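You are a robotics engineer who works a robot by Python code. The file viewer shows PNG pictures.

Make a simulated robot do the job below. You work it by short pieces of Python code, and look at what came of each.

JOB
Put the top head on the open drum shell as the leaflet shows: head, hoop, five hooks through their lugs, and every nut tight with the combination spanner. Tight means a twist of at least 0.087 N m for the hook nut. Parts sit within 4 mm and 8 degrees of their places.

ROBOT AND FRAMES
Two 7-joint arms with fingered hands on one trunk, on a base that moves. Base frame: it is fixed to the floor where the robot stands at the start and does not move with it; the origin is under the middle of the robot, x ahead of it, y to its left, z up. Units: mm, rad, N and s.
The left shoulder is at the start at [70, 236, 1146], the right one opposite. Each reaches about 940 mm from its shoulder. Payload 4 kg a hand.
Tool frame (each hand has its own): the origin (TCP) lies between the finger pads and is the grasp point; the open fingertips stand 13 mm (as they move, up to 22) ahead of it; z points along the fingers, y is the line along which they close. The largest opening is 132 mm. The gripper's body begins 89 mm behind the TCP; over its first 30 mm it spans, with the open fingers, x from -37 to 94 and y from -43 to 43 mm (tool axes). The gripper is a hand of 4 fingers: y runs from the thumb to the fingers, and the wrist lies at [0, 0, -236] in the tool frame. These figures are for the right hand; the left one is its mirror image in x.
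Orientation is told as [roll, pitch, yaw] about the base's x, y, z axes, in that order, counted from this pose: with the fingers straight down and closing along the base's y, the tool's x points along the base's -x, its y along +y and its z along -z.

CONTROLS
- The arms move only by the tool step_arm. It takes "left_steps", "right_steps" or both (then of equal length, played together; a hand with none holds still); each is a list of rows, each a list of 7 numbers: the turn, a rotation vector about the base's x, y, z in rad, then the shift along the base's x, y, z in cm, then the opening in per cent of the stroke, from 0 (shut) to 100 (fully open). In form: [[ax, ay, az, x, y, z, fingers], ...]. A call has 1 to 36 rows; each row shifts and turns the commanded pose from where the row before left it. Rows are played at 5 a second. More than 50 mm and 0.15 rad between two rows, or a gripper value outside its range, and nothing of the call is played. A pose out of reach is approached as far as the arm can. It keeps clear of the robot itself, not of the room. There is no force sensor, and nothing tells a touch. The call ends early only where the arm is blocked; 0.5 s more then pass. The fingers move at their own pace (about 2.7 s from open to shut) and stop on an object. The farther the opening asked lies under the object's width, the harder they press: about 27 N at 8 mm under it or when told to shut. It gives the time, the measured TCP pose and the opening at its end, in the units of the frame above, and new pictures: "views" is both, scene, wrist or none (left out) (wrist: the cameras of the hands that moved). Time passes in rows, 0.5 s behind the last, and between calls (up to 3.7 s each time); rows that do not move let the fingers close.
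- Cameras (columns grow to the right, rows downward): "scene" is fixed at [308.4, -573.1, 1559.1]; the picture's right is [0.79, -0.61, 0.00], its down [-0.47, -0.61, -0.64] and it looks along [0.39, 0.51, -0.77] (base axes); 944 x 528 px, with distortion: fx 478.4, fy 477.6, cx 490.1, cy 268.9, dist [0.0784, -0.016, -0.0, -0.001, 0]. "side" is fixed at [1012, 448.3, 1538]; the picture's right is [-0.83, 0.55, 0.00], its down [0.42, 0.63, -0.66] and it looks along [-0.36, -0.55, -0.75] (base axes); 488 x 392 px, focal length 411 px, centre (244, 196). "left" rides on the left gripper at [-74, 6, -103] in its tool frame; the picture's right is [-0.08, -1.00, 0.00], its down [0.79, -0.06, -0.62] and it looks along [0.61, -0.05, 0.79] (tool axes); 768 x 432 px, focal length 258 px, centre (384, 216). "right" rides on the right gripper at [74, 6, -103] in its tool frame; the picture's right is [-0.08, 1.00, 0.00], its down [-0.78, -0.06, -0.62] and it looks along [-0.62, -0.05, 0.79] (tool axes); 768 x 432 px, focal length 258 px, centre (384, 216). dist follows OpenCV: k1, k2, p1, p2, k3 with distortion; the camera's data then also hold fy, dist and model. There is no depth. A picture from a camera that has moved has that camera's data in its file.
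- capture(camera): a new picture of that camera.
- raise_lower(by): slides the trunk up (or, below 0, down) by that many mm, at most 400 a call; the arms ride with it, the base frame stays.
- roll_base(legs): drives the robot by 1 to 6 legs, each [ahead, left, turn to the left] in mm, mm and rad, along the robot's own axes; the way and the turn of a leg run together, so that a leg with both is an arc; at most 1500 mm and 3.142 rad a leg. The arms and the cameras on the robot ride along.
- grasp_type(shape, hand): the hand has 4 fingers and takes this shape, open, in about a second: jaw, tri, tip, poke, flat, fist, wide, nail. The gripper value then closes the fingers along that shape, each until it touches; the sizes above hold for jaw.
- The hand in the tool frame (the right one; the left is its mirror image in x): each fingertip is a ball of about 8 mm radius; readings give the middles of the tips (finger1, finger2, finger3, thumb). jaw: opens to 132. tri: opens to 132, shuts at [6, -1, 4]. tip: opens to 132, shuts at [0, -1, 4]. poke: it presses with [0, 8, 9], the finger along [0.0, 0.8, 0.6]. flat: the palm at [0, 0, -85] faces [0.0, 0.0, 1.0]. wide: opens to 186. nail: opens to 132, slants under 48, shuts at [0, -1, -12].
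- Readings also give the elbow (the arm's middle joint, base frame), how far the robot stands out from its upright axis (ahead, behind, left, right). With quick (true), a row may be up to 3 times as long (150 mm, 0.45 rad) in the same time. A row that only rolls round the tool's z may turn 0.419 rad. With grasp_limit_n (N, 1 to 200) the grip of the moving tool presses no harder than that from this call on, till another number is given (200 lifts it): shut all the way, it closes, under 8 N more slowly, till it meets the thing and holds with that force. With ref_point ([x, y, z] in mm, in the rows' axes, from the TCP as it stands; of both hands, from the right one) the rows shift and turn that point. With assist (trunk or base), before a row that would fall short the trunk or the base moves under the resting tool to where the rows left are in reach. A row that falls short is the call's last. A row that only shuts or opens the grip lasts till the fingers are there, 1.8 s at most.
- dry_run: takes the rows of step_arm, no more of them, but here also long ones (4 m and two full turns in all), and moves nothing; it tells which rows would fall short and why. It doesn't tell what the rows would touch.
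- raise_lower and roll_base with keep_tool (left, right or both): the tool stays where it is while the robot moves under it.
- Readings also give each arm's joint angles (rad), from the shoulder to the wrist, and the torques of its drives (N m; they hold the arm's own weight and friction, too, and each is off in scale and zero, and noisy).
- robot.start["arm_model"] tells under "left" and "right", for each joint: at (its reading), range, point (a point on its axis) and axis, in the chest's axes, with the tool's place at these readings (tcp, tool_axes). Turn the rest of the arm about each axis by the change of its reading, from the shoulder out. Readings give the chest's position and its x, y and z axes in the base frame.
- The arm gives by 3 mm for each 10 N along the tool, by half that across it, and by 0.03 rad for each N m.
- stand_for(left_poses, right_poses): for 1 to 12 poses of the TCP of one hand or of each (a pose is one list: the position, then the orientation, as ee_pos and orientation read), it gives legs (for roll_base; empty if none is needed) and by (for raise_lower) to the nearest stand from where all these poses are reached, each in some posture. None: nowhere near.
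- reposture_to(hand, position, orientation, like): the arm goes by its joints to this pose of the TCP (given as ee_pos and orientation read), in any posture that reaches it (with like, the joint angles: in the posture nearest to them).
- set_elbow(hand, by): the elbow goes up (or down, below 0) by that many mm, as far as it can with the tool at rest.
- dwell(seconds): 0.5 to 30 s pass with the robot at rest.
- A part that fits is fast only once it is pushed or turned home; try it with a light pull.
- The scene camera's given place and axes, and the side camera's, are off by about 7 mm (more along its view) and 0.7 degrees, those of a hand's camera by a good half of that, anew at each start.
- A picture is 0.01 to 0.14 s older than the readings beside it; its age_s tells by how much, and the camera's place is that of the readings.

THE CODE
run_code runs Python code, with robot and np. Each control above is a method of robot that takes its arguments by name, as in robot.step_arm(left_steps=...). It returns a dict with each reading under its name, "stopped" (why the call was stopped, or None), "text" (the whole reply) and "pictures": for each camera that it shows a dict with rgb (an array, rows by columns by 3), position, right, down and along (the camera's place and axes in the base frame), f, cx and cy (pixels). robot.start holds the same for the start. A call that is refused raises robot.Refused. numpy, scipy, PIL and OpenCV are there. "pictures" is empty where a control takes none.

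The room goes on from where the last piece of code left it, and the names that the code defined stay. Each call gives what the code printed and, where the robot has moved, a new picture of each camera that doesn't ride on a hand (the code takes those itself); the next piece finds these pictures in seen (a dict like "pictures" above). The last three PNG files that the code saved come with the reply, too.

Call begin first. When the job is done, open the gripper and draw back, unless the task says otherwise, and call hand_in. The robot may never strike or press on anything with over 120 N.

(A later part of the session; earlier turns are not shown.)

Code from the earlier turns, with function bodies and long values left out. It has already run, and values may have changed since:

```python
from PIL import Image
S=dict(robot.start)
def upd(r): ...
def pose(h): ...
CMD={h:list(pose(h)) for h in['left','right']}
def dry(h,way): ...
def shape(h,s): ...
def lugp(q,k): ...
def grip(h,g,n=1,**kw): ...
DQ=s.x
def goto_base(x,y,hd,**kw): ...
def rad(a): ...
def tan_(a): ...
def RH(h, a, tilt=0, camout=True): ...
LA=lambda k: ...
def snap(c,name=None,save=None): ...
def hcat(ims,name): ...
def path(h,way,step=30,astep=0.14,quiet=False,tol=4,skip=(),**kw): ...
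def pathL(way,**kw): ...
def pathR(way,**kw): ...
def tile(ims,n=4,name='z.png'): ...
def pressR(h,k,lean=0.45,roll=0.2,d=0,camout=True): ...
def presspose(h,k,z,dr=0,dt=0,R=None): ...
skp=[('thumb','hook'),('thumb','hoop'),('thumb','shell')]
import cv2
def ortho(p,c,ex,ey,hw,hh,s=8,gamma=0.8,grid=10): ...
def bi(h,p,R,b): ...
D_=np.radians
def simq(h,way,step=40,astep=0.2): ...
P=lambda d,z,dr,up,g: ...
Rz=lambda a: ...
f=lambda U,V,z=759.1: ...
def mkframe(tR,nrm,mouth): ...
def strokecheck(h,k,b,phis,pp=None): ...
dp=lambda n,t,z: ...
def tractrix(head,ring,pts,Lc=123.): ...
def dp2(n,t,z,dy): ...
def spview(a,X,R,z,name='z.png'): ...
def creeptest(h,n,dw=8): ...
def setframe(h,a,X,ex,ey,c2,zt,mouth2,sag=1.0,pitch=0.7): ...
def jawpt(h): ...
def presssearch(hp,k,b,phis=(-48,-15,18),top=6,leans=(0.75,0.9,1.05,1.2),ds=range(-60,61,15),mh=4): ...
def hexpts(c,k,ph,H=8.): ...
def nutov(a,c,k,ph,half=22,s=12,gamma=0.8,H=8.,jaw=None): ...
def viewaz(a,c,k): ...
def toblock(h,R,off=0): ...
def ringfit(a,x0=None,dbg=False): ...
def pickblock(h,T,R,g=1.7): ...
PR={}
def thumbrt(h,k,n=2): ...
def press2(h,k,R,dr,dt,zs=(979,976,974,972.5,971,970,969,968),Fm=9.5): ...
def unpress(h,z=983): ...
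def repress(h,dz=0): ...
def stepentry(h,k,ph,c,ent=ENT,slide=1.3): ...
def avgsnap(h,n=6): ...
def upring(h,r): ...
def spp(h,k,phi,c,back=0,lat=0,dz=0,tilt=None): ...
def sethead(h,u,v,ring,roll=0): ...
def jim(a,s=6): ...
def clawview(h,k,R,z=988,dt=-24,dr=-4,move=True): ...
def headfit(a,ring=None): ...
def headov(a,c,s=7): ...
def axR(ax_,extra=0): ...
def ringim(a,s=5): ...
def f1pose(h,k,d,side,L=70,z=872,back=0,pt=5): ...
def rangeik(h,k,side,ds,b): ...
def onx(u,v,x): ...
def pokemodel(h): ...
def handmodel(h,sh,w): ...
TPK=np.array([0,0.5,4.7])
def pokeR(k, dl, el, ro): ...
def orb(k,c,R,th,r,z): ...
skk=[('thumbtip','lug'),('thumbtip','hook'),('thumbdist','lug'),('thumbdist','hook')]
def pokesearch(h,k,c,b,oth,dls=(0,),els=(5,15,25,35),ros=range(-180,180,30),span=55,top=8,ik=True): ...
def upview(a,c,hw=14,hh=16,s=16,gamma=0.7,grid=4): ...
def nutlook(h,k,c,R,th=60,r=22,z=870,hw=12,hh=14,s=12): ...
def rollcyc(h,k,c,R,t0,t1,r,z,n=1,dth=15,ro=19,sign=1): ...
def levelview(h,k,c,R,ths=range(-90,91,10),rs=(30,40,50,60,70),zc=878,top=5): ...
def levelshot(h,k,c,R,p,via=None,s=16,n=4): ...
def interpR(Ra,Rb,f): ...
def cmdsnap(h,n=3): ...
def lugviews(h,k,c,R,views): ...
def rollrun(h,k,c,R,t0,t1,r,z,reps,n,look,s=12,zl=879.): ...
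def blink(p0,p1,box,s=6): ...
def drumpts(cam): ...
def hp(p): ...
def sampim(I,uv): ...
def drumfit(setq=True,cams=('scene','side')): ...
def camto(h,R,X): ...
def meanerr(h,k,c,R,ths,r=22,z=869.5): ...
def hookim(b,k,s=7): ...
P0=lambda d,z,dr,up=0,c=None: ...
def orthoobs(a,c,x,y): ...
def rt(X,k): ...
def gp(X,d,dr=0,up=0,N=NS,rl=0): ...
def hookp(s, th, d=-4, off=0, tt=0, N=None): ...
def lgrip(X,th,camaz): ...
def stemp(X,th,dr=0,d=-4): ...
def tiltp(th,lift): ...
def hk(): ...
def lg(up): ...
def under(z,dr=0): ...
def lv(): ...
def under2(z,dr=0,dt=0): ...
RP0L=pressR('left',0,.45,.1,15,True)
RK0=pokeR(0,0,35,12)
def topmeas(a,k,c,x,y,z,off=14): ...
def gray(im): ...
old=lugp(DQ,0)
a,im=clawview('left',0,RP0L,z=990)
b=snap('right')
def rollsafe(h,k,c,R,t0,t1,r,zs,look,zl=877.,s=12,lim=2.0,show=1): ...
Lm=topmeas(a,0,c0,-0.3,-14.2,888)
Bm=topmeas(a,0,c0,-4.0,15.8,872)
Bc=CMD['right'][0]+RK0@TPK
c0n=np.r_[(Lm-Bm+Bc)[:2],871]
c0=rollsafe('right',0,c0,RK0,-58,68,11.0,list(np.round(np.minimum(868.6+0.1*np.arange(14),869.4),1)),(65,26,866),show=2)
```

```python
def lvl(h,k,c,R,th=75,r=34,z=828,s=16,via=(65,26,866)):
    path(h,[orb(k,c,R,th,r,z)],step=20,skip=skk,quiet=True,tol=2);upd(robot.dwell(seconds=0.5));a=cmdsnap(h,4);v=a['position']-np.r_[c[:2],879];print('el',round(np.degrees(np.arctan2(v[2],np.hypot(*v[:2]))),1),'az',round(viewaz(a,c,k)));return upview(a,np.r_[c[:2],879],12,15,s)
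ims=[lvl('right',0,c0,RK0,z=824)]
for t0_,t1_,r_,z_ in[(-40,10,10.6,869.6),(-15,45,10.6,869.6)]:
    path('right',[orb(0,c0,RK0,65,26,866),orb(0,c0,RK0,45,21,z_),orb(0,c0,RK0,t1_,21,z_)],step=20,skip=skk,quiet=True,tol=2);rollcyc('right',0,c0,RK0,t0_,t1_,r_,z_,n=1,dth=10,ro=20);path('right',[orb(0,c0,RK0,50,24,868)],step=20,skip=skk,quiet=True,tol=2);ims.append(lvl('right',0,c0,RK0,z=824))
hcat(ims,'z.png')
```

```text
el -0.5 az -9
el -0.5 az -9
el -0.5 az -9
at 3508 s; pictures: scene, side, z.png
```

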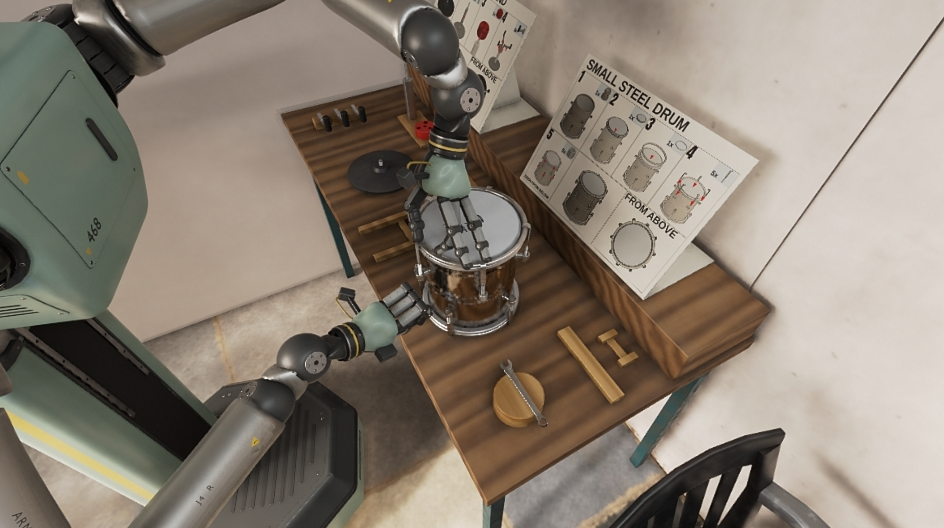

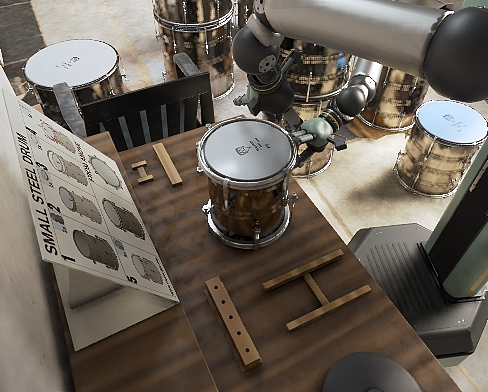

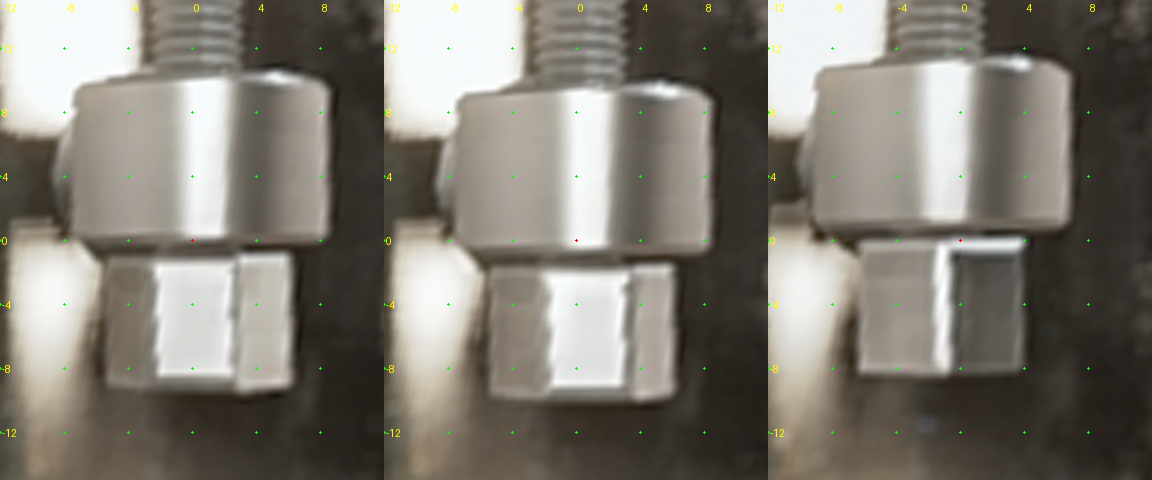

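```python
def rolllvl(h,k,c,R,t0,t1,r,z,reps,n=2,**kw):
    ims=[]
    for i in range(reps):
        path(h,[orb(k,c,R,t1-3,27,866),orb(k,c,R,t1,21,z)],step=20,skip=skk,quiet=True,tol=1.5);rollcyc(h,k,c,R,t0,t1,r,z,n=n,ro=20);path(h,[orb(k,c,R,t1-3,27,866)],step=20,skip=skk,quiet=True,tol=1.5);ims.append(lvl(h,k,c,R,**kw))
    hcat(ims,'z.png')
c0=c0-0.4*tan_(LA(0))
rolllvl('right',0,c0,RK0,-58,68,10.4,869.4,4,z=824) if False else None
def rolllvl(h,k,c,R,t0,t1,r,z,reps,n=2,look=(75,34,824)):
    ims=[]
    for i in range(reps):
        path(h,[orb(k,c,R,t1-3,27,866),orb(k,c,R,t1,21,z)],step=20,skip=skk,quiet=True,tol=1.5);rollcyc(h,k,c,R,t0,t1,r,z,n=n,ro=20);path(h,[orb(k,c,R,t1-3,27,866)],step=20,skip=skk,quiet=True,tol=1.5);ims.append(lvl(h,k,c,R,*look,s=14))
    hcat(ims,'z.png')
rolllvl('right',0,c0,RK0,-58,68,10.4,869.4,4);print(thumbrt('left',0))
```

```text
el -0.5 az -9
el -0.5 az -9
el -0.5 az -9
el -0.5 az -9
[100.7  -0.9 978.6]
at 3546 s; pictures: scene, side, z.png
```

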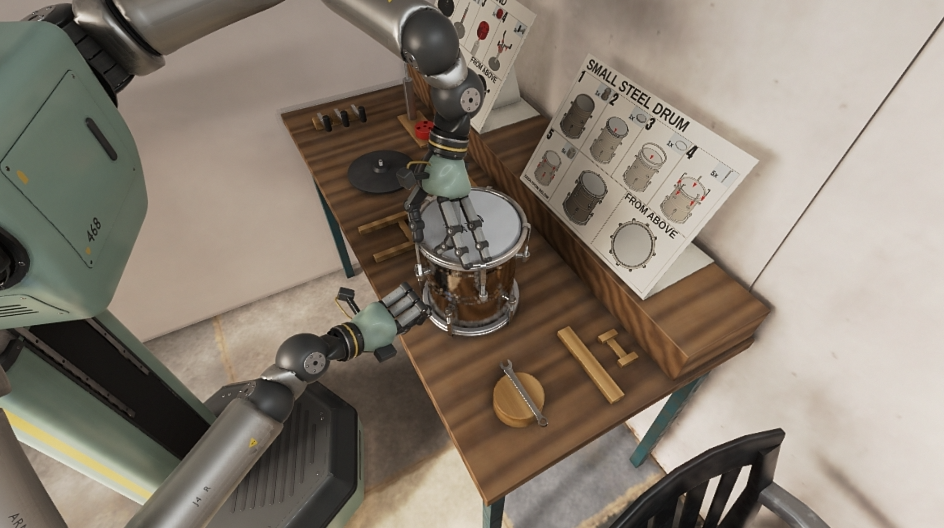

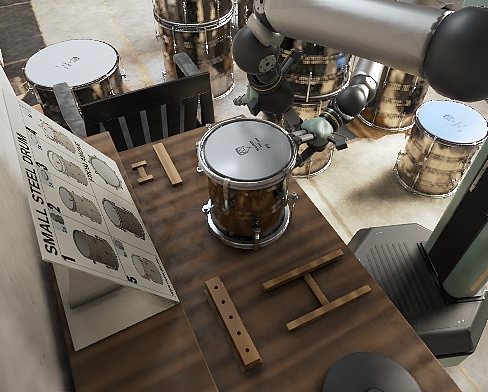

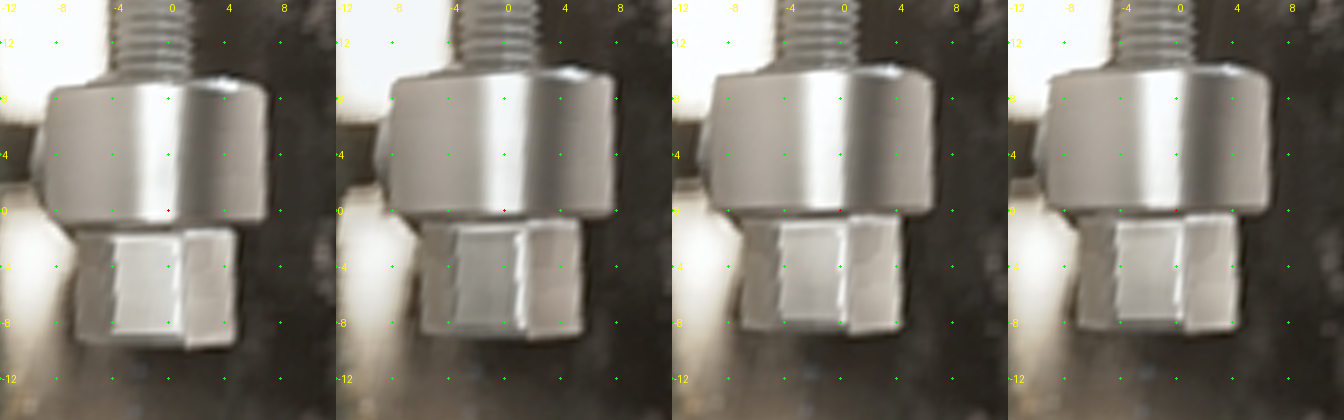

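```python
def seattest(h,k,c,R,r,z,tests=((-40,10),(-15,45)),look=(75,34,824),t1=65):
    ims=[]
    for t0_,t1_ in tests:
        path(h,[orb(k,c,R,t1,26,866),orb(k,c,R,(t1+t1_)/2,22,z),orb(k,c,R,t1_,21,z)],step=20,skip=skk,quiet=True,tol=1.5);rollcyc(h,k,c,R,t0_,t1_,r,z,n=1,dth=10,ro=20);path(h,[orb(k,c,R,(t1+t1_)/2,24,868),orb(k,c,R,t1,27,866)],step=20,skip=skk,quiet=True,tol=1.5);ims.append(lvl(h,k,c,R,*look,s=14))
    return ims
c0=c0-1.0*tan_(LA(0));ims=seattest('right',0,c0,RK0,10.4,869.4)
unpress('left');a,im=clawview('left',0,RP0L,z=990);hcat(ims+[im],'z.png');x=drumfit(True)
c4=np.r_[lugp(DQ,4)[:2],871.];c3=np.r_[lugp(DQ,3)[:2],871.]
for b_ in[(190,50,0,1200),(150,120,-0.15,1200)]:
  for k_ in(4,3):
    print(b_,k_,[(ln,d,(lambda r:None if r is None else (r[0],r[1],r[3][6]))(bi('right',*presspose('right',k_,975,R=pressR('right',k_,ln,.1,d,True)),b_))) for ln,d in((.45,0),(.45,-20),(.7,-20))])
```

```text
el -0.5 az -9
el -0.5 az -9
drum shift [ 5.2 -6.8] deg 6.66 cost 4.225 [array([ 6.6, -6.7, 11.2]), array([ 4.6, -7. , 11.2])]
(190, 50, 0, 1200) 4 [(0.45, 0, (0.2, 7, 2.8)), (0.45, -20, (0.09, 7, -2.9)), (0.7, -20, (0.01, 7, 3.0))]
(190, 50, 0, 1200) 3 [(0.45, 0, (0.46, 5, -2.2)), (0.45, -20, (0.39, 3, -1.7)), (0.7, -20, (0.3, 4, -1.5))]
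(150, 120, -0.15, 1200) 4 [(0.45, 0, (0.44, 5, 2.6)), (0.45, -20, (0.12, 7, 2.9)), (0.7, -20, (0.26, 7, 2.7))]
(150, 120, -0.15, 1200) 3 [(0.45, 0, (0.48, 3, -2.4)), (0.45, -20, (0.42, 5, -2.0)), (0.7, -20, (0.49, 4, -2.0))]
at 3561 s; pictures: scene, side, z.png
```

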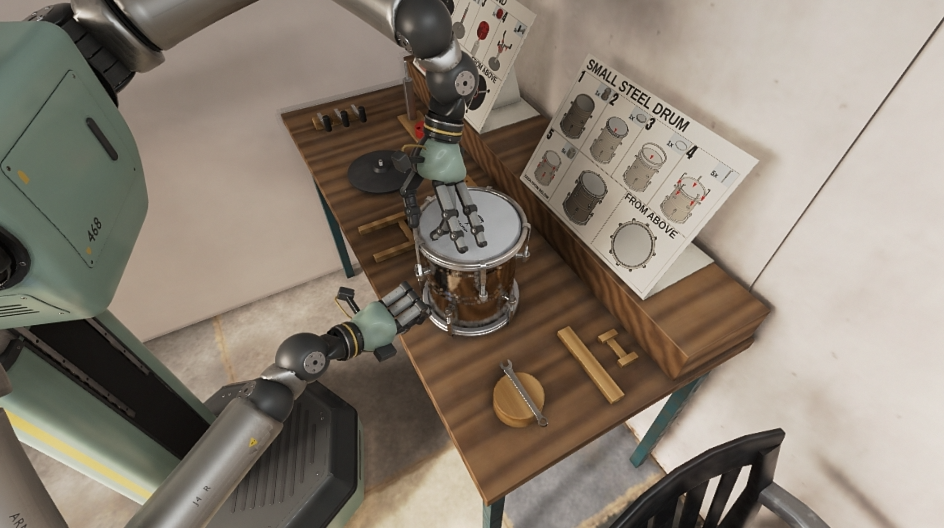

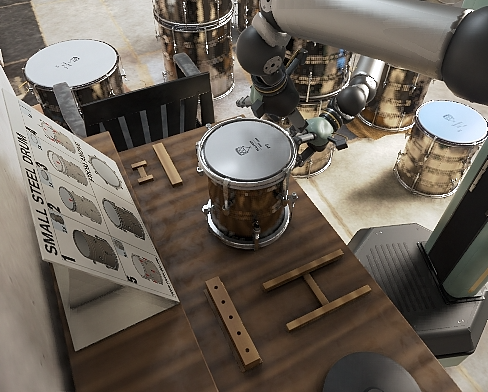

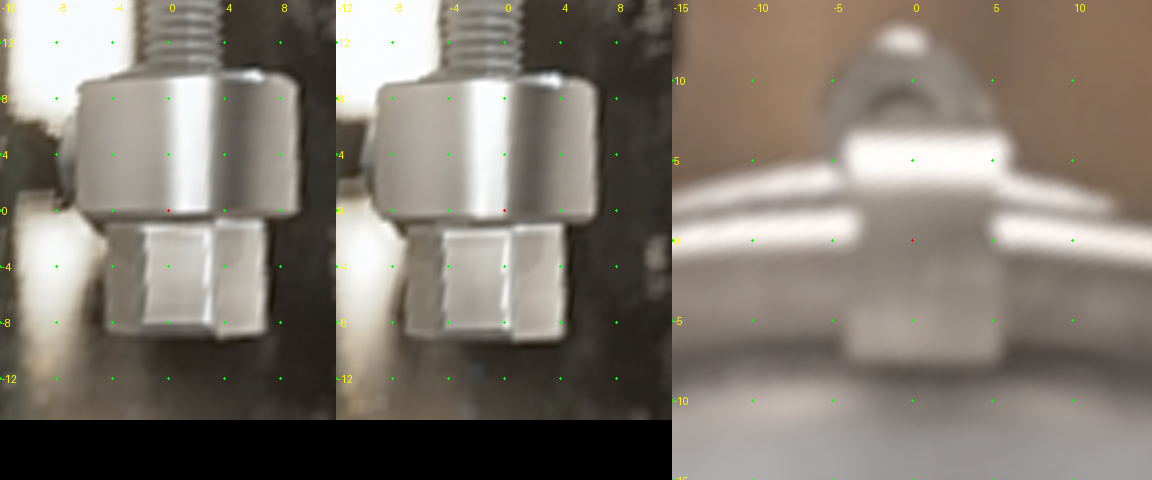

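```python
RP4R=pressR('right',4,.45,.1,10,True);RP3R=pressR('right',3,.45,.1,-10,True)
for b_ in[(150,120,-0.15,1200),(200,110,-0.1,1200)]:
    print(b_,'4');pokesearch('left',4,c4,b_,presspose('right',4,972,R=RP4R),dls=(-10,0,10),els=(33,),ros=(-20,-10,0,10,20),top=4)
    print(b_,'3');pokesearch('left',3,c3,b_,presspose('right',3,972,R=RP3R),dls=(0,10,20,30),els=(33,),ros=(-10,0,10,20,30),top=6)
    print([bi('right',*presspose('right',k_,975,R=R_),b_) for k_,R_ in((4,RP4R),(3,RP3R))])
```

```text
(150, 120, -0.15, 1200) 4
((14.0, 'curl', 'hook4'), (31.6, 'curl', 'thumbtip'), 10, 33, 0) z [ 0.36 -0.84 -0.4 ] (0.33, 4, (74, 'hook4'), [1.3, 0.9, -2.1, 2.2, 0.2, -0.3, 1.1])
((14.0, 'curl', 'hook4'), (31.6, 'curl', 'fintip'), 0, 33, 0) z [ 0.21 -0.89 -0.4 ] (0.43, 4, (74, 'hook4'), [0.4, 0.9, -0.9, 2.1, -0.5, -0.1, 0.9])
((14.0, 'curl', 'hook4'), (25.6, 'curl', 'fintip'), -10, 33, 0) z [ 0.06 -0.91 -0.4 ] (0.55, 4, (74, 'hook4'), [0.6, 0.9, -0.9, 2.0, -0.7, 0.1, 0.8])
((11.5, 'curl', 'hook4'), (30.6, 'curl', 'thumbtip'), 10, 33, -10) z [ 0.23 -0.89 -0.39] (0.42, 4, (75, 'hook4'), [0.4, 0.8, -0.7, 2.1, -0.6, -0.1, 1.0])
(150, 120, -0.15, 1200) 3
((12.4, 'thumbtip', 'shell'), (31.3, 'curl', 'thumbtip'), 20, 33, 0) z [-0.57 -0.72 -0.4 ] (0.41, 4, (59, 'leaflet'), [1.4, 0.1, -2.2, 0.4, 0.0, 1.6, 1.1])
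((11.5, 'curl', 'hook3'), (30.7, 'curl', 'thumbtip'), 10, 33, 10) z [-0.58 -0.71 -0.39] (0.17, 4, (55, 'leaflet'), [1.3, -0.0, -2.1, 0.2, 0.0, 1.7, 0.9])
((11.5, 'curl', 'hook3'), (30.5, 'curl', 'thumbtip'), 20, 33, 10) z [-0.45 -0.8  -0.39] (0.58, 4, (73, 'shelf'), [1.4, 0.2, -1.9, 0.6, -0.8, 1.3, 0.3])
((10.6, 'curl', 'hook3'), (31.2, 'curl', 'thumbtip'), 0, 33, 30) z [-0.51 -0.8  -0.31] (0.52, 4, (57, 'shelf'), [1.3, 0.2, -2.0, 0.6, 0.0, 1.5, 0.7])
((10.6, 'curl', 'hook3'), (31.0, 'curl', 'thumbtip'), 10, 33, 30) z [-0.36 -0.88 -0.31] (0.74, 2, (74, 'shelf'), [1.3, 0.3, -1.7, 0.8, -0.7, 1.1, 0.2])
((10.6, 'curl', 'hook3'), (30.7, 'curl', 'thumbtip'), 20, 33, 30) z [-0.2  -0.93 -0.31] (0.88, 5, (75, 'lug3'), [1.2, 0.5, -1.5, 1.1, -0.6, 0.8, 0.3])
[(0.44, 5, (75, 'shell'), [1.9, 0.5, -1.8, 1.7, -1.0, 0.5, 2.4]), (0.49, 3, (75, 'shell'), [2.1, 0.4, -2.1, 1.8, -1.0, -0.0, -2.2])]
(200, 110, -0.1, 1200) 4
((14.0, 'curl', 'hook4'), (31.6, 'curl', 'thumbtip'), 10, 33, 0) z [ 0.36 -0.84 -0.4 ] (0.23, 4, (74, 'hook4'), [1.2, 0.9, -2.1, 2.3, 0.3, -0.4, 1.0])
((14.0, 'curl', 'hook4'), (31.6, 'curl', 'fintip'), 0, 33, 0) z [ 0.21 -0.89 -0.4 ] (0.32, 4, (74, 'hook4'), [0.4, 0.9, -0.9, 2.2, -0.5, -0.2, 0.9])
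((14.0, 'curl', 'hook4'), (25.6, 'curl', 'fintip'), -10, 33, 0) z [ 0.06 -0.91 -0.4 ] (0.43, 4, (74, 'hook4'), [0.5, 0.9, -0.9, 2.1, -0.7, 0.0, 0.8])
((11.5, 'curl', 'hook4'), (30.6, 'curl', 'thumbtip'), 10, 33, -10) z [ 0.23 -0.89 -0.39] (0.31, 4, (75, 'hook4'), [0.3, 0.8, -0.7, 2.2, -0.6, -0.2, 1.0])
(200, 110, -0.1, 1200) 3
((14.0, 'curl', 'hook3'), (31.7, 'curl', 'thumbtip'), 10, 33, 0) z [-0.69 -0.61 -0.4 ] (0.34, 6, (34, 'leaflet'), [1.4, 0.0, -2.2, 0.5, 0.2, 1.7, 1.2])
((12.4, 'thumbtip', 'shell'), (31.3, 'curl', 'thumbtip'), 20, 33, 0) z [-0.57 -0.72 -0.4 ] (0.51, 2, (59, 'leaflet'), [1.4, 0.1, -2.0, 0.7, -0.8, 1.4, 0.4])
((11.5, 'curl', 'hook3'), (30.8, 'curl', 'thumbtip'), 0, 33, 10) z [-0.7  -0.6  -0.39] (0.27, 6, (29, 'leaflet'), [1.3, -0.0, -2.2, 0.3, 0.1, 1.7, 0.9])
((11.5, 'curl', 'hook3'), (30.7, 'curl', 'thumbtip'), 10, 33, 10) z [-0.58 -0.71 -0.39] (0.49, 2, (54, 'leaflet'), [1.4, 0.1, -2.0, 0.6, -0.8, 1.4, 0.3])
((11.5, 'curl', 'hook3'), (30.6, 'curl', 'thumbtip'), 20, 33, -10) z [-0.68 -0.62 -0.39] (0.35, 3, (37, 'leaflet'), [1.4, 0.0, -2.2, 0.5, 0.2, 1.6, 1.3])
((11.5, 'curl', 'hook3'), (30.5, 'curl', 'thumbtip'), 20, 33, 10) z [-0.45 -0.8  -0.39] (0.6, 5, (73, 'shelf'), [1.3, 0.3, -1.7, 0.9, -0.9, 1.0, 0.3])
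[(0.45, 5, (75, 'shell'), [1.9, 0.6, -1.8, 1.9, -1.0, 0.4, 2.5]), (0.43, 5, (75, 'shell'), [2.1, 0.5, -2.0, 2.0, -1.0, -0.1, -2.1])]
at 3561 s; pictures: none, as the robot has not moved
```

```python
pathR([orb(0,c0,RK0,60,60,850),(np.array([480,-190,900.]),RK0),(np.array([490,-230,1000.]),RH('right',D_(230),0.3))],step=30,astep=0.149,quiet=True,skip=skk)
shape('right','tip');grip('right',24,3,grasp_limit_n=200)
pathL([presspose('left',0,1050,dr=-10,dt=-24,R=RP0L),(np.array([580,170,1040.]),RH('left',D_(175),0.0))],step=30,astep=0.149,quiet=True,skip=skp)
shape('left','poke')
goto_base(190,100,-0.12)
RK4=pokeR(4,0,33,0);c4=np.r_[lugp(DQ,4)[:2],871.]
wayL=[(np.array([620,220,980.]),interpR(CMD['left'][1],RK4,0.5)),orb(4,c4,RK4,0,90,900),orb(4,c4,RK4,0,32,872)]
wayR=[(np.array([620,-150,1060.]),RH('right',D_(200),0)),(np.array([640,-50,1060.]),RH('right',D_(150),-0.2)),presspose('right',4,1030,dr=-10,dt=24,R=RP4R),presspose('right',4,992,dr=-4,dt=24,R=RP4R)]
print(S['left_joint angles'],S['right_joint angles']);print(simq('left',wayL),simq('right',wayR),dry('left',wayL)[:30],dry('right',wayR)[:30])
```

```text
hand-hand (84.4, 'sparetip', 'curl')
hand-hand (106.8, 'sparetip', 'box')
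base None [191.2, 100.8, -0.116] [[647.3, 268.3, 1043.5], [700.0, -144.5, 999.7]]
[2.473, 0.752, -2.154, 2.162, -1.288, 0.562, 1.674] [1.868, 0.852, -1.632, 1.843, -1.382, 0.326, -0.283]
((0.08, 4, 3), (92, 'hook4', 24), array([ 1.31,  1.07, -2.02,  2.22,  0.06, -0.07,  1.05])) ((0.21, 5, 0), (92, 'shell', 24), array([ 2.06,  0.59, -1.93,  1.97, -0.88,  0.53,  2.6 ])) every row is in reach
left fin every row is in reach
right fi
at 3578 s; pictures: scene, side
```

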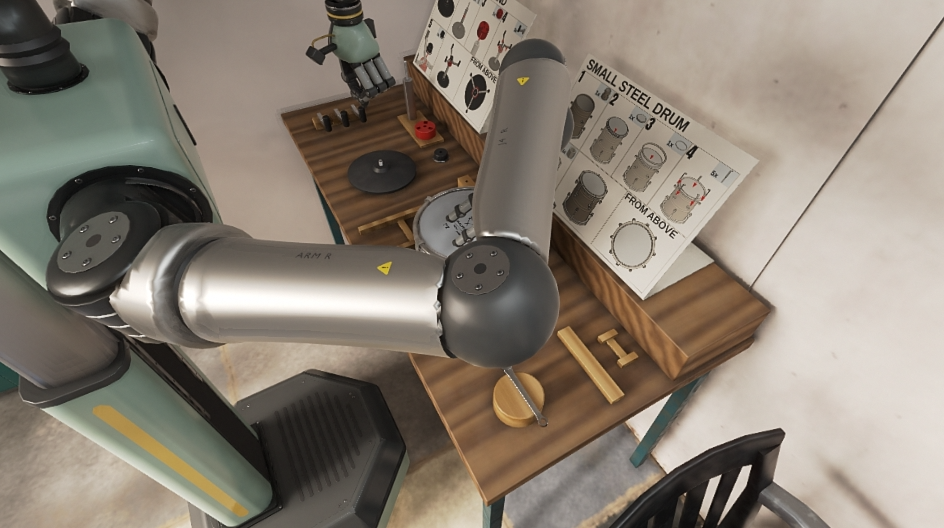

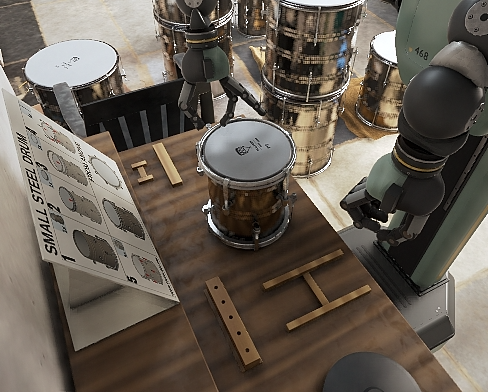

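```python
wayR=[(CMD['right'][0]+[0,0,45],None)]+wayR
pathR(wayR,step=30,astep=0.149,quiet=True,skip=skp);pathL(wayL,step=25,astep=0.13,quiet=True,skip=skk)
def topview(hp,hk,k,RP,c,z=990,dt=None):
    a,im=clawview(hp,k,RP,z=z,dt=(-24 if hp=='left' else 24) if dt is None else dt);b=snap(hk);print('press err',np.round(a['tp']-CMD[hp][0],1),'poke err',np.round(b['tp']-CMD[hk][0],1),'cam',rt(a['position'],k))
    hcat([im,ortho(a,np.r_[c[:2],880]+14*rad(LA(k)),-tan_(LA(k)),rad(LA(k)),25,30,s=10,grid=5,gamma=0.6)],'y.png');return a
a=topview('right','left',4,RP4R,c4);Image.fromarray(a['rgb']).save('r.png')
```

```text
hand-hand (134.3, 'curl', 'cam')
hand-hand (63.2, 'curl', 'fintip')
press err [0.2 1.9 1.1] poke err [ 2.3  3.7 -0.8] cam [  10.     7.  1119.3]
at 3587 s; pictures: scene, side, y.png, r.png
```

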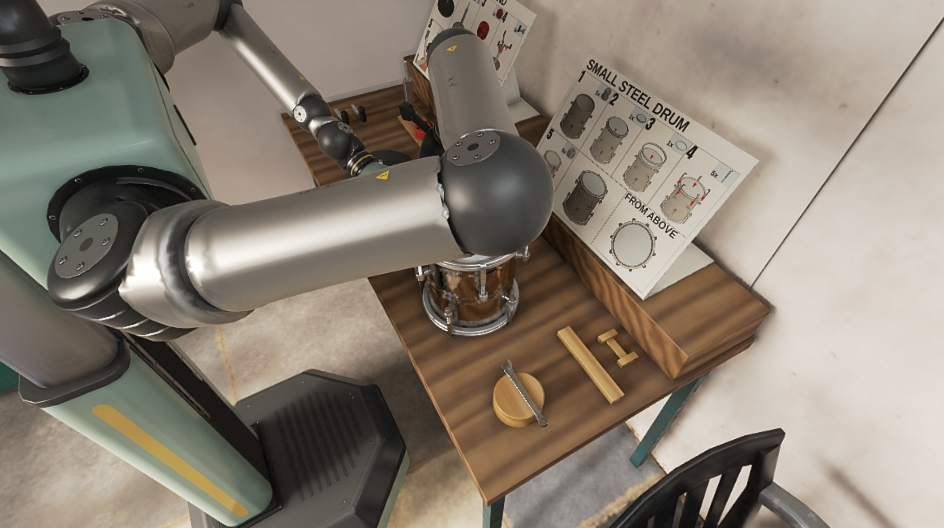

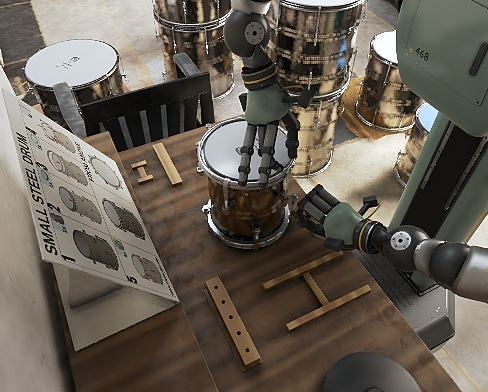

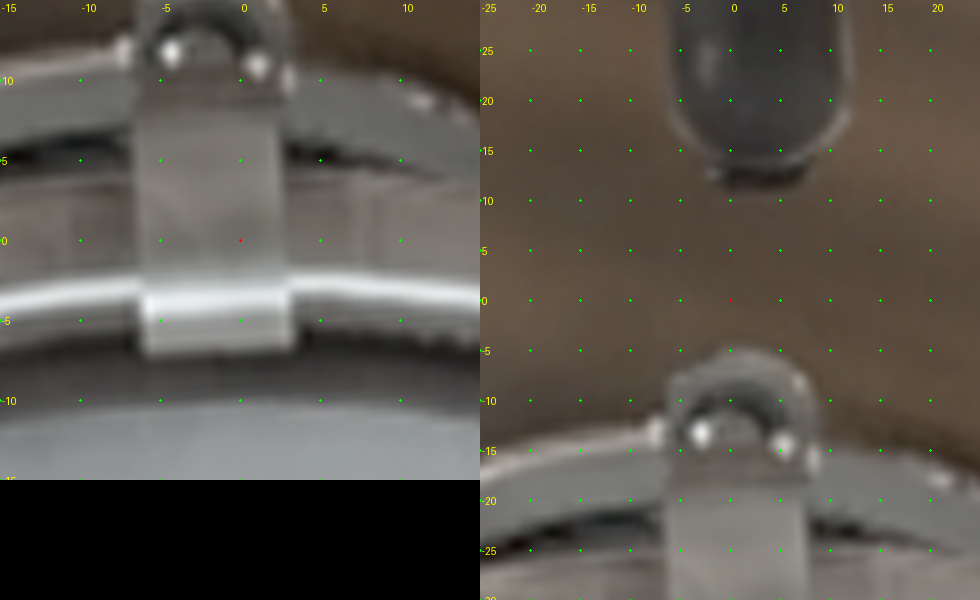

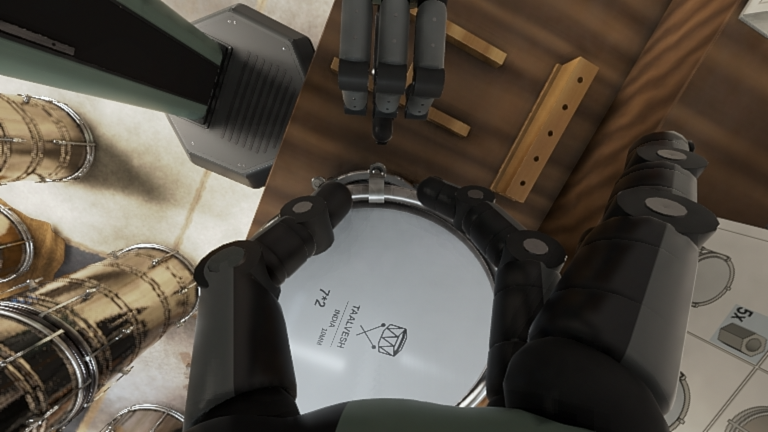

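```python
Lm=topmeas(a,4,c4,1.0,-13,888);Bm=topmeas(a,4,c4,3.0,22.0,872);Bc=CMD['left'][0]+RK4@TPK
c4n=np.r_[(Lm-Bm+Bc)[:2],871];print(rt(Lm,4),rt(Bm,4),rt(c4n,4));c4=c4n
z_=press2('right',4,RP4R,0.3,2.0,zs=(979,976,974,972.5,971),Fm=10)
def curth(h,k,c,R):v=CMD[h][0]+R@TPK-c;return np.degrees(np.arctan2(v@tan_(LA(k)),v@rad(LA(k)))),np.hypot(*v[:2]),v[2]+c[2]
def arcway(h,k,c,R,th,r,z,rmin=21):
    t0_,r0_,z0_=curth(h,k,c,R);n=max(1,int(np.ceil(abs(th-t0_)/35)));W=[]
    if z0_<860 or z<860:rmin=27
    for f in np.linspace(0,1,n+1)[1:-1]:W.append(orb(k,c,R,t0_+(th-t0_)*f,max(rmin,r0_+(r-r0_)*f),z0_+(z-z0_)*f))
    return W+[orb(k,c,R,th,r,z)]
def goorb(h,k,c,R,th,r,z):path(h,arcway(h,k,c,R,th,r,z),step=20,skip=skk,quiet=True,tol=1.5)
ims=[]
for v_ in[(-65,26,866),(-70,34,826)]:
    goorb('left',4,c4,RK4,*v_);upd(robot.dwell(seconds=0.5));b=cmdsnap('left',3);v=b['position']-np.r_[c4[:2],879];print(np.round(b['meas']['tp']-b['tp'],1),'el',round(np.degrees(np.arctan2(v[2],np.hypot(*v[:2]))),1),'az',round(viewaz(b,c4,4)));ims.append(upview(b,np.r_[c4[:2],879],14,15,16))
hcat(ims,'z.png')
```

```text
[  1.3  -0.7 888. ] [ 36.9  -3.3 872. ] [ -3.6   2.6 871. ]
hover [ 98.7   2.2 983.4]
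979 [-0.3 -1.4  2.2] [ 99.8   1.7 980.3]
976 [-1.6 -1.6  4.7] [ 99.4   2.6 978.7]
974 [-2.5 -2.6  9.5] [ 99.5   3.  978.2]
972.5 [-3.7 -1.8 10.6] [100.2   3.  978.8]
[ 1.6  2.  -1.6] el 18.7 az 23
[ 1.   2.4 -0.5] el -0.8 az 19
at 3594 s; pictures: scene, side, z.png
```

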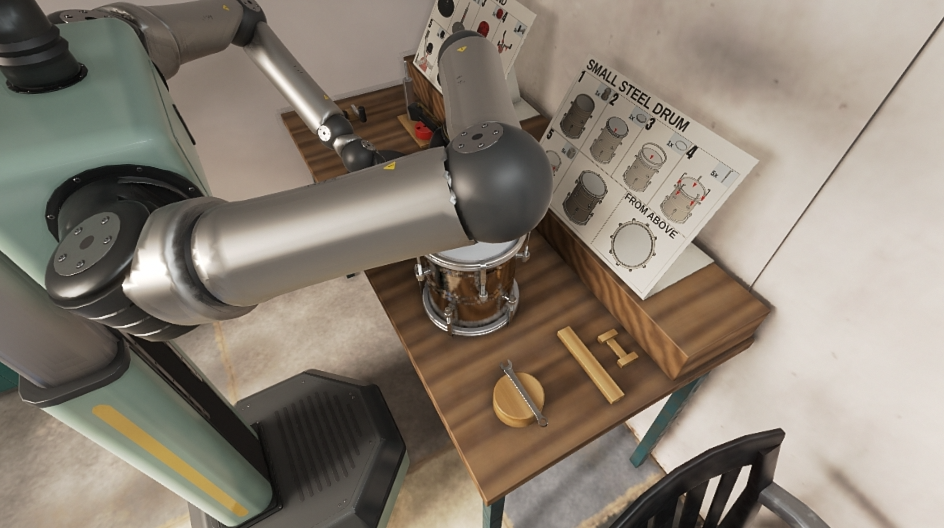

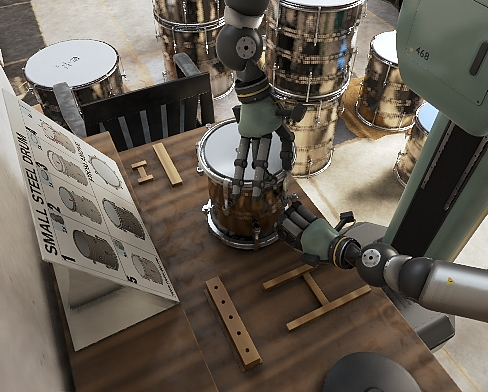

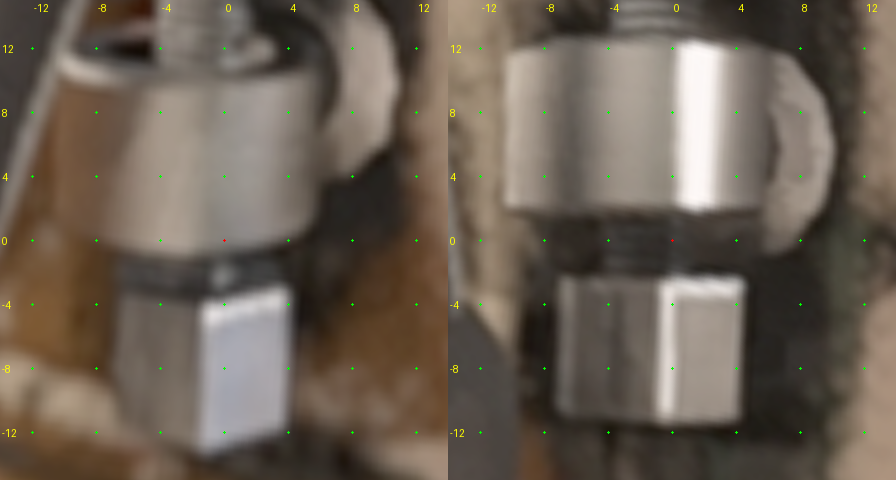

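```python
def roll1(h,k,c,R,t0,t1,r,z,look=None,dth=15,ro=20):
    m=int(np.ceil(abs(t1-t0)/dth));W=arcway(h,k,c,R,t0,ro,z)+[orb(k,c,R,t0,r+0.8,z)]+[orb(k,c,R,t,r,z) for t in np.linspace(t0,t1,m+1)[1:]]+[orb(k,c,R,t1+5*np.sign(t1-t0),ro,z)]
    path(h,W,step=50,skip=skk,quiet=True,tol=1.5)
def rollsafe(h,k,c,R,t0,t1,r,zs,look,zl=877.,s=12,lim=2.0,show=1):
    c=c.copy();cw=c.copy();E=[];X=[None]
    def lk():
        goorb(h,k,c,R,*look);a=cmdsnap(h,2);E.append(a['meas']['tp']-a['tp'])
        if X[0] is None:X[0]=np.r_[cw[:2]+E[0][:2],zl]
        return upview(a['meas'],X[0],14,15,s,grid=0),upview(a['meas'],X[0],12,15,s)
    lk();g0,im=lk();e0=np.mean(E,0);ims=[im];T=gray(g0)[int(2.5*s):int(14*s),5*s:23*s];ef=e0.copy();dprev=0
    for i,z in enumerate(zs):
        c=cw-(ef-e0)*[1,1,0];dz=-(ef-e0)[2];roll1(h,k,c,R,t0,t1,r,z+dz)
        g,im=lk();ef=0.7*ef+0.3*E[-1];m=cv2.matchTemplate(gray(g),T,cv2.TM_CCOEFF_NORMED);_,v,_,loc=cv2.minMaxLoc(m);dx=(loc[0]-5*s)/s;print(z,round(dx,1),round(v,2),end=' | ')
        if (i+1)%show==0 or i==len(zs)-1:ims.append(im)
        if abs(dx)>lim+1.2 or min(abs(dx),abs(dprev))>lim or v<0.6:ims.append(im);print('ABORT');break
        dprev=dx
    print('\nerr0',np.round(e0,1),'errf',np.round(ef,1));tile(ims,5);return c
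def lvl(h,k,c,R,look,s=14):
    goorb(h,k,c,R,*look);upd(robot.dwell(seconds=0.5));a=cmdsnap(h,3);return upview(a,np.r_[c[:2],879],12,15,s)
c4=c4+1.3*rad(LA(4))-2.0*tan_(LA(4))
c4=rollsafe('left',4,c4,RK4,-50,55,11.7,[867.6,867.6,867.7],(-65,26,866));print(thumbrt('right',4))
```

```text
867.6 0.3 0.99 | 867.6 -0.2 0.99 | 867.7 1.2 0.99 | 
err0 [ 1.   3.2 -0.3] errf [ 0.8  2.6 -0.4]
[ 99.7   2.7 979.3]
at 3606 s; pictures: scene, side, z.png
```

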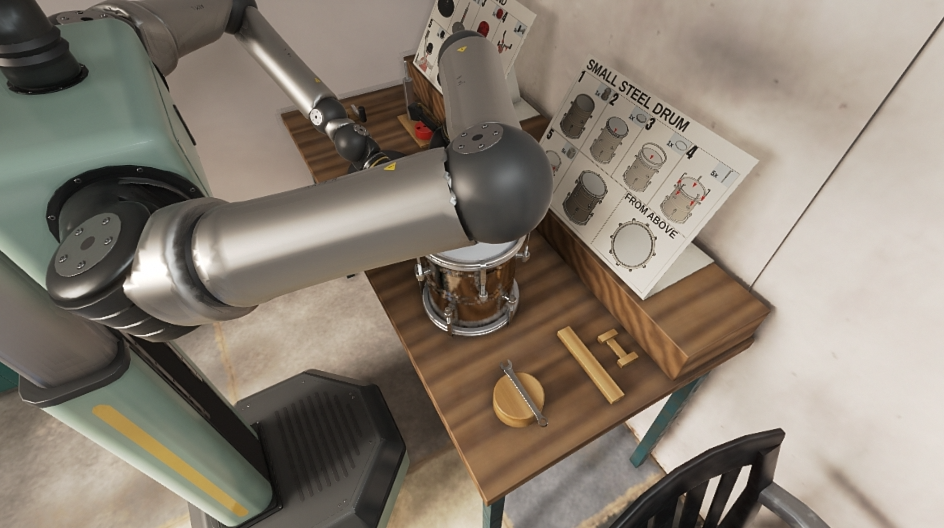

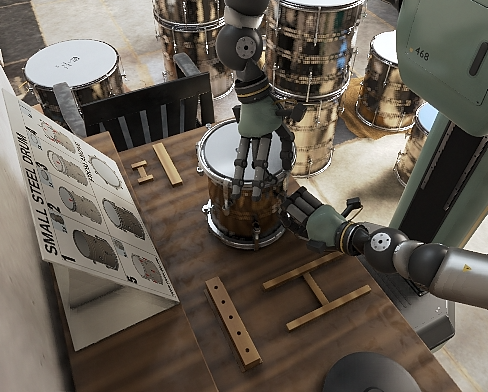

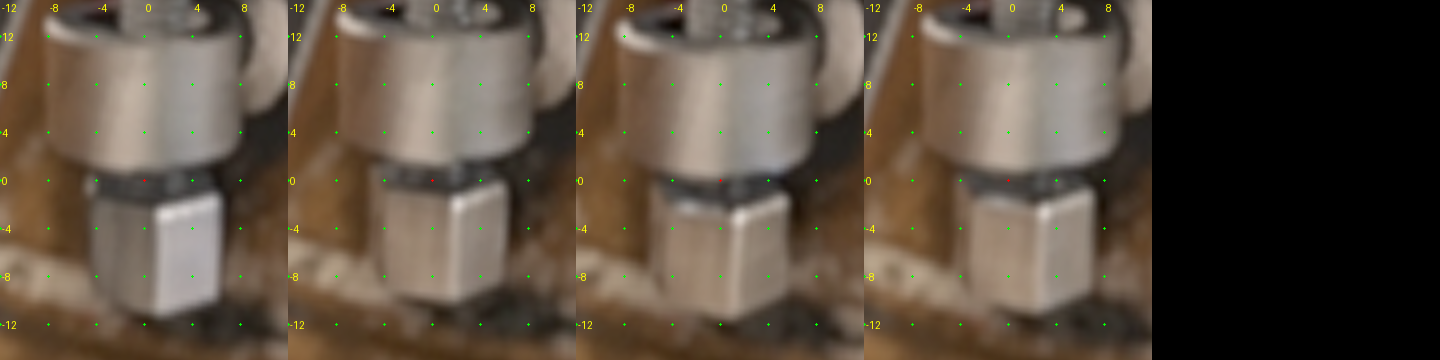

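```python
c4=rollsafe('left',4,c4,RK4,-60,65,11.1,list(np.round(867.9+0.11*np.arange(12),1)),(-65,26,866),show=3);print(thumbrt('right',4))
```

```text
867.9 -0.2 0.99 | 868.0 -1.0 0.98 | 868.1 -1.5 0.99 | 868.2 -1.3 0.99 | 868.3 -1.1 0.99 | 868.4 -0.8 0.99 | 868.6 -0.8 0.99 | 868.7 -0.2 1.0 | 868.8 -0.8 0.99 | 868.9 0.2 0.99 | 869.0 -0.2 0.99 | 869.1 -1.4 0.99 | 
err0 [-0.6  2.9 -0.1] errf [ 3.2  2.8 -0.8]
[100.    2.4 979.3]
at 3657 s; pictures: scene, side, z.png
```

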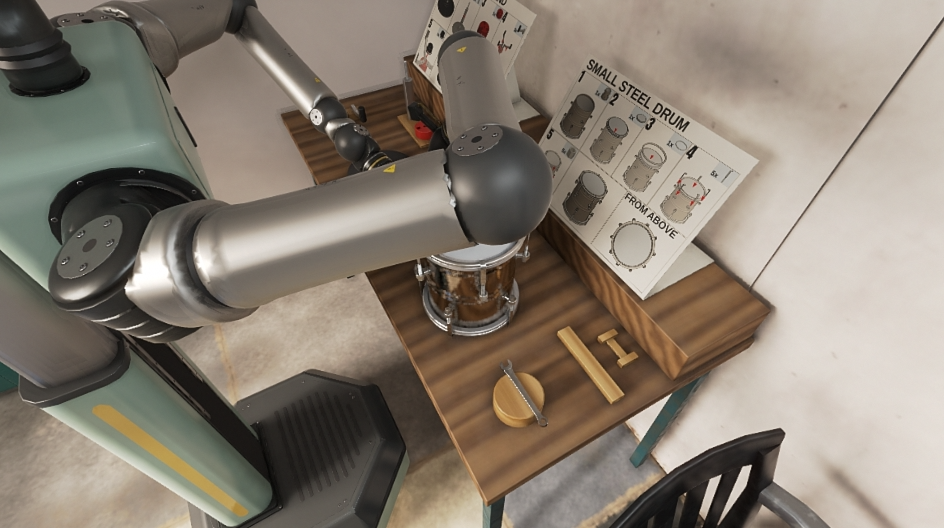

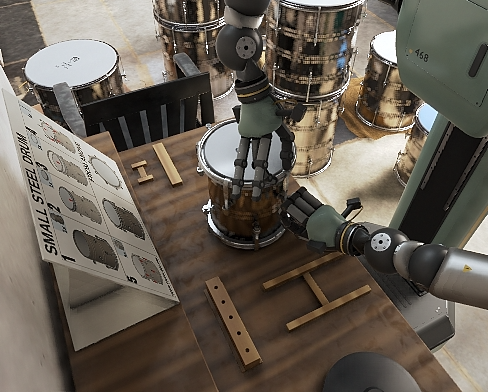

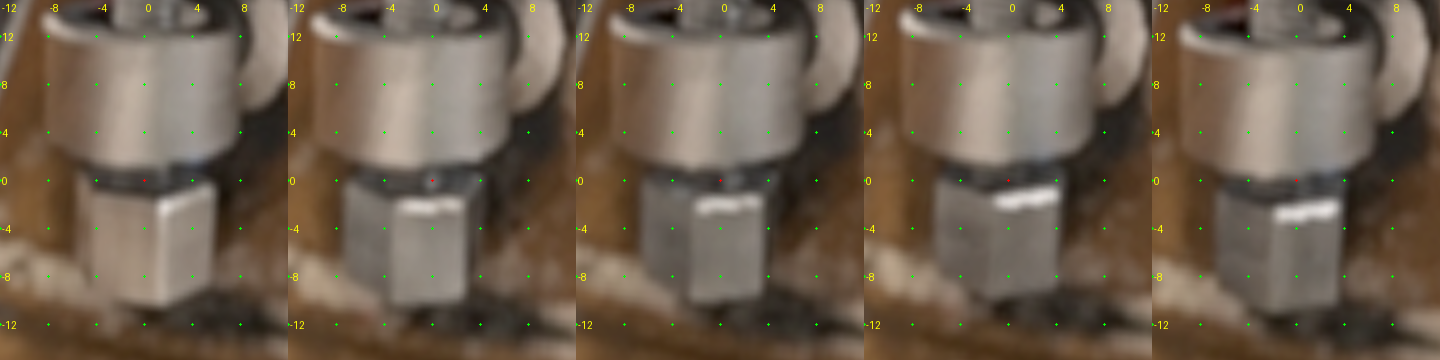

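```python
EF={}
def rollm(h,k,cm,R,t0,t1,r,zs,look,zl=877.,s=12,lim=2.0,show=1,n0=3):
    # cm and zs are in the measured frame; the arm's steady error is tracked and taken out
    X=np.r_[cm[:2],zl];E=[]
    def cc():return np.r_[(cm-EF[h])[:2],871]
    def lk(dth=0):
        goorb(h,k,cc(),R,look[0]+dth,look[1],look[2]-EF[h][2]);a=cmdsnap(h,2);E.append(a['meas']['tp']-a['tp']+(a['meas']['tR']-R)@TPK)
        return upview(a['meas'],X,14,15,s,grid=0),upview(a['meas'],X,12,15,s)
    if h not in EF:EF[h]=pose(h)[0]-CMD[h][0]
    for j in range(n0):g0,im=lk(-np.sign(look[0])*6*(n0-1-j))
    EF[h]=np.mean(E,0);e0=EF[h].copy();ims=[im];T=gray(g0)[int(2.5*s):int(14*s),5*s:23*s];dprev=0
    for i,z in enumerate(zs):
        roll1(h,k,cc(),R,t0,t1,r,z-EF[h][2]);E.append(pose(h)[0]-CMD[h][0])
        g,im=lk();EF[h]=0.6*EF[h]+0.2*E[-1]+0.2*E[-2];m=cv2.matchTemplate(gray(g),T,cv2.TM_CCOEFF_NORMED);_,v,_,loc=cv2.minMaxLoc(m);dx=(loc[0]-5*s)/s;print(z,round(dx,1),np.round(E[-1],1),end=' | ')
        if (i+1)%show==0 or i==len(zs)-1:ims.append(im)
        if abs(dx)>lim+1.2 or min(abs(dx),abs(dprev))>lim or v<0.6:ims.append(im);print('ABORT');break
        dprev=dx
    print('\nerr0',np.round(e0,1),'errf',np.round(EF[h],1));tile(ims,5)
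cm4=np.r_[lugp(DQ,4)[:2],871]+0.0*rad(LA(4))-0.8*tan_(LA(4));print(rt(c4+[3.2,2.8,0],4))
rollm('left',4,cm4,RK4,-60,65,10.7,[868.3,868.4,868.5,868.6],(-65,26,866));print(thumbrt('right',4))
```

```text
[  1.6  -0.1 871. ]
868.3 1.3 [ 1.   2.4 -2. ] | 868.4 1.1 [2.6 3.  0.5] | 868.5 1.3 [ 1.6  2.5 -0.4] | 868.6 0.5 [ 2.6  3.3 -0.5] | 
err0 [ 1.9  3.5 -0.6] errf [ 2.4  2.9 -0.3]
[ 99.9   2.7 979.7]
at 3675 s; pictures: scene, side, z.png
```

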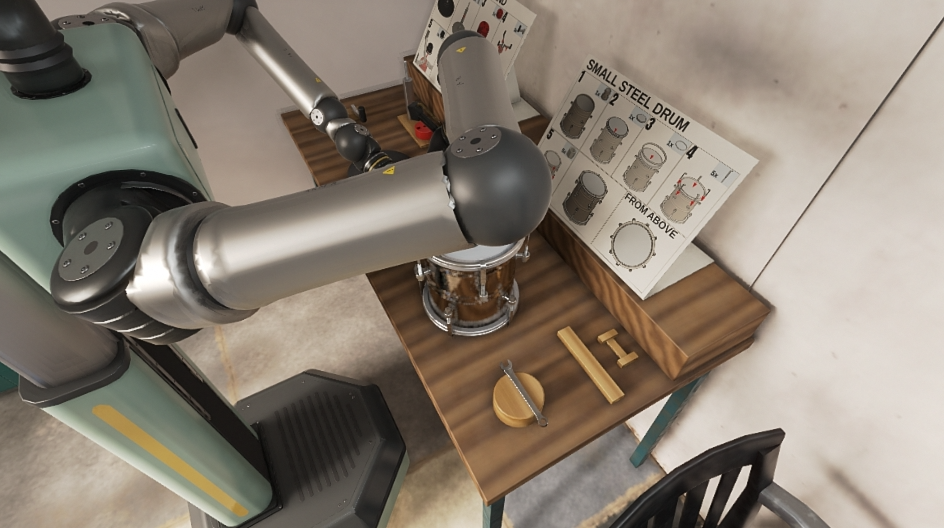

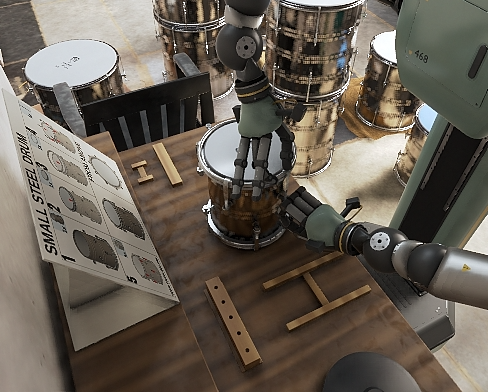

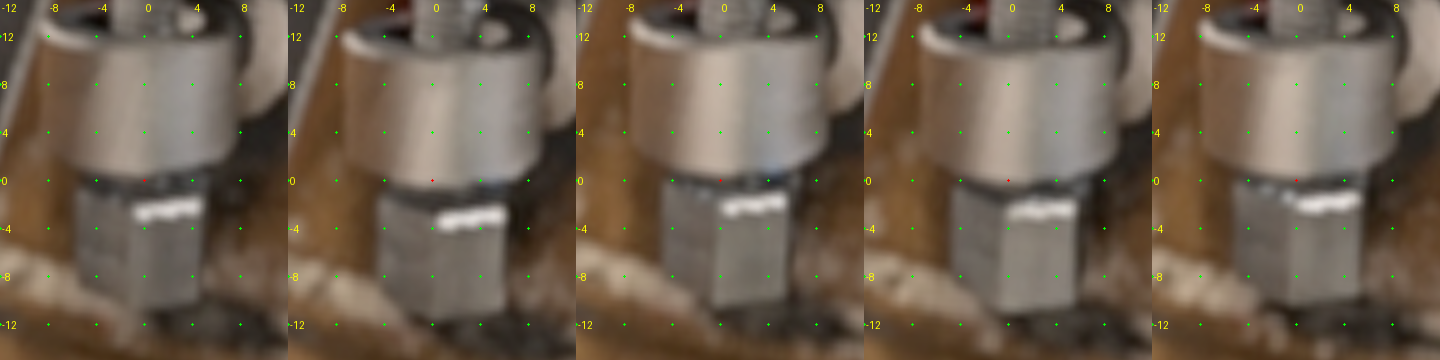

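```python
cm4=cm4+0.4*tan_(LA(4))
rollm('left',4,cm4,RK4,-60,68,10.6,list(np.round(np.minimum(868.9+0.13*np.arange(16),870.7),1)),(-65,26,866),show=4,n0=2);print(thumbrt('right',4))
```

```text
868.9 -0.3 [ 3.4  1.7 -0.2] | 869.0 0.4 [ 2.6  2.4 -1.9] | 869.2 -0.1 [ 2.6  1.9 -1.6] | 869.3 0.0 [ 3.   2.8 -0.4] | 869.4 -0.6 [ 2.6  2.6 -1.4] | 869.6 -0.3 [ 2.9  2.5 -1.7] | 869.7 -0.2 [ 3.4  2.1 -0.4] | 869.8 0.2 [ 2.7  1.4 -1.6] | 869.9 0.3 [ 3.6  1.  -0.4] | 870.1 0.0 [ 3.1  1.8 -0.5] | 870.2 0.2 [ 3.8  1.8 -0.2] | 870.3 0.3 [ 2.6  2.5 -0.3] | 870.5 -1.1 [ 4.9  3.1 -1.8] | 870.6 -0.2 [ 3.6  3.1 -0.9] | 870.7 -0.2 [3.6 3.5 0.2] | 870.7 0.1 [ 4.1  2.  -1.1] | 
err0 [ 3.3  2.5 -0.7] errf [ 3.9  2.1 -0.6]
[100.    2.3 979.3]
at 3741 s; pictures: scene, side, z.png
```

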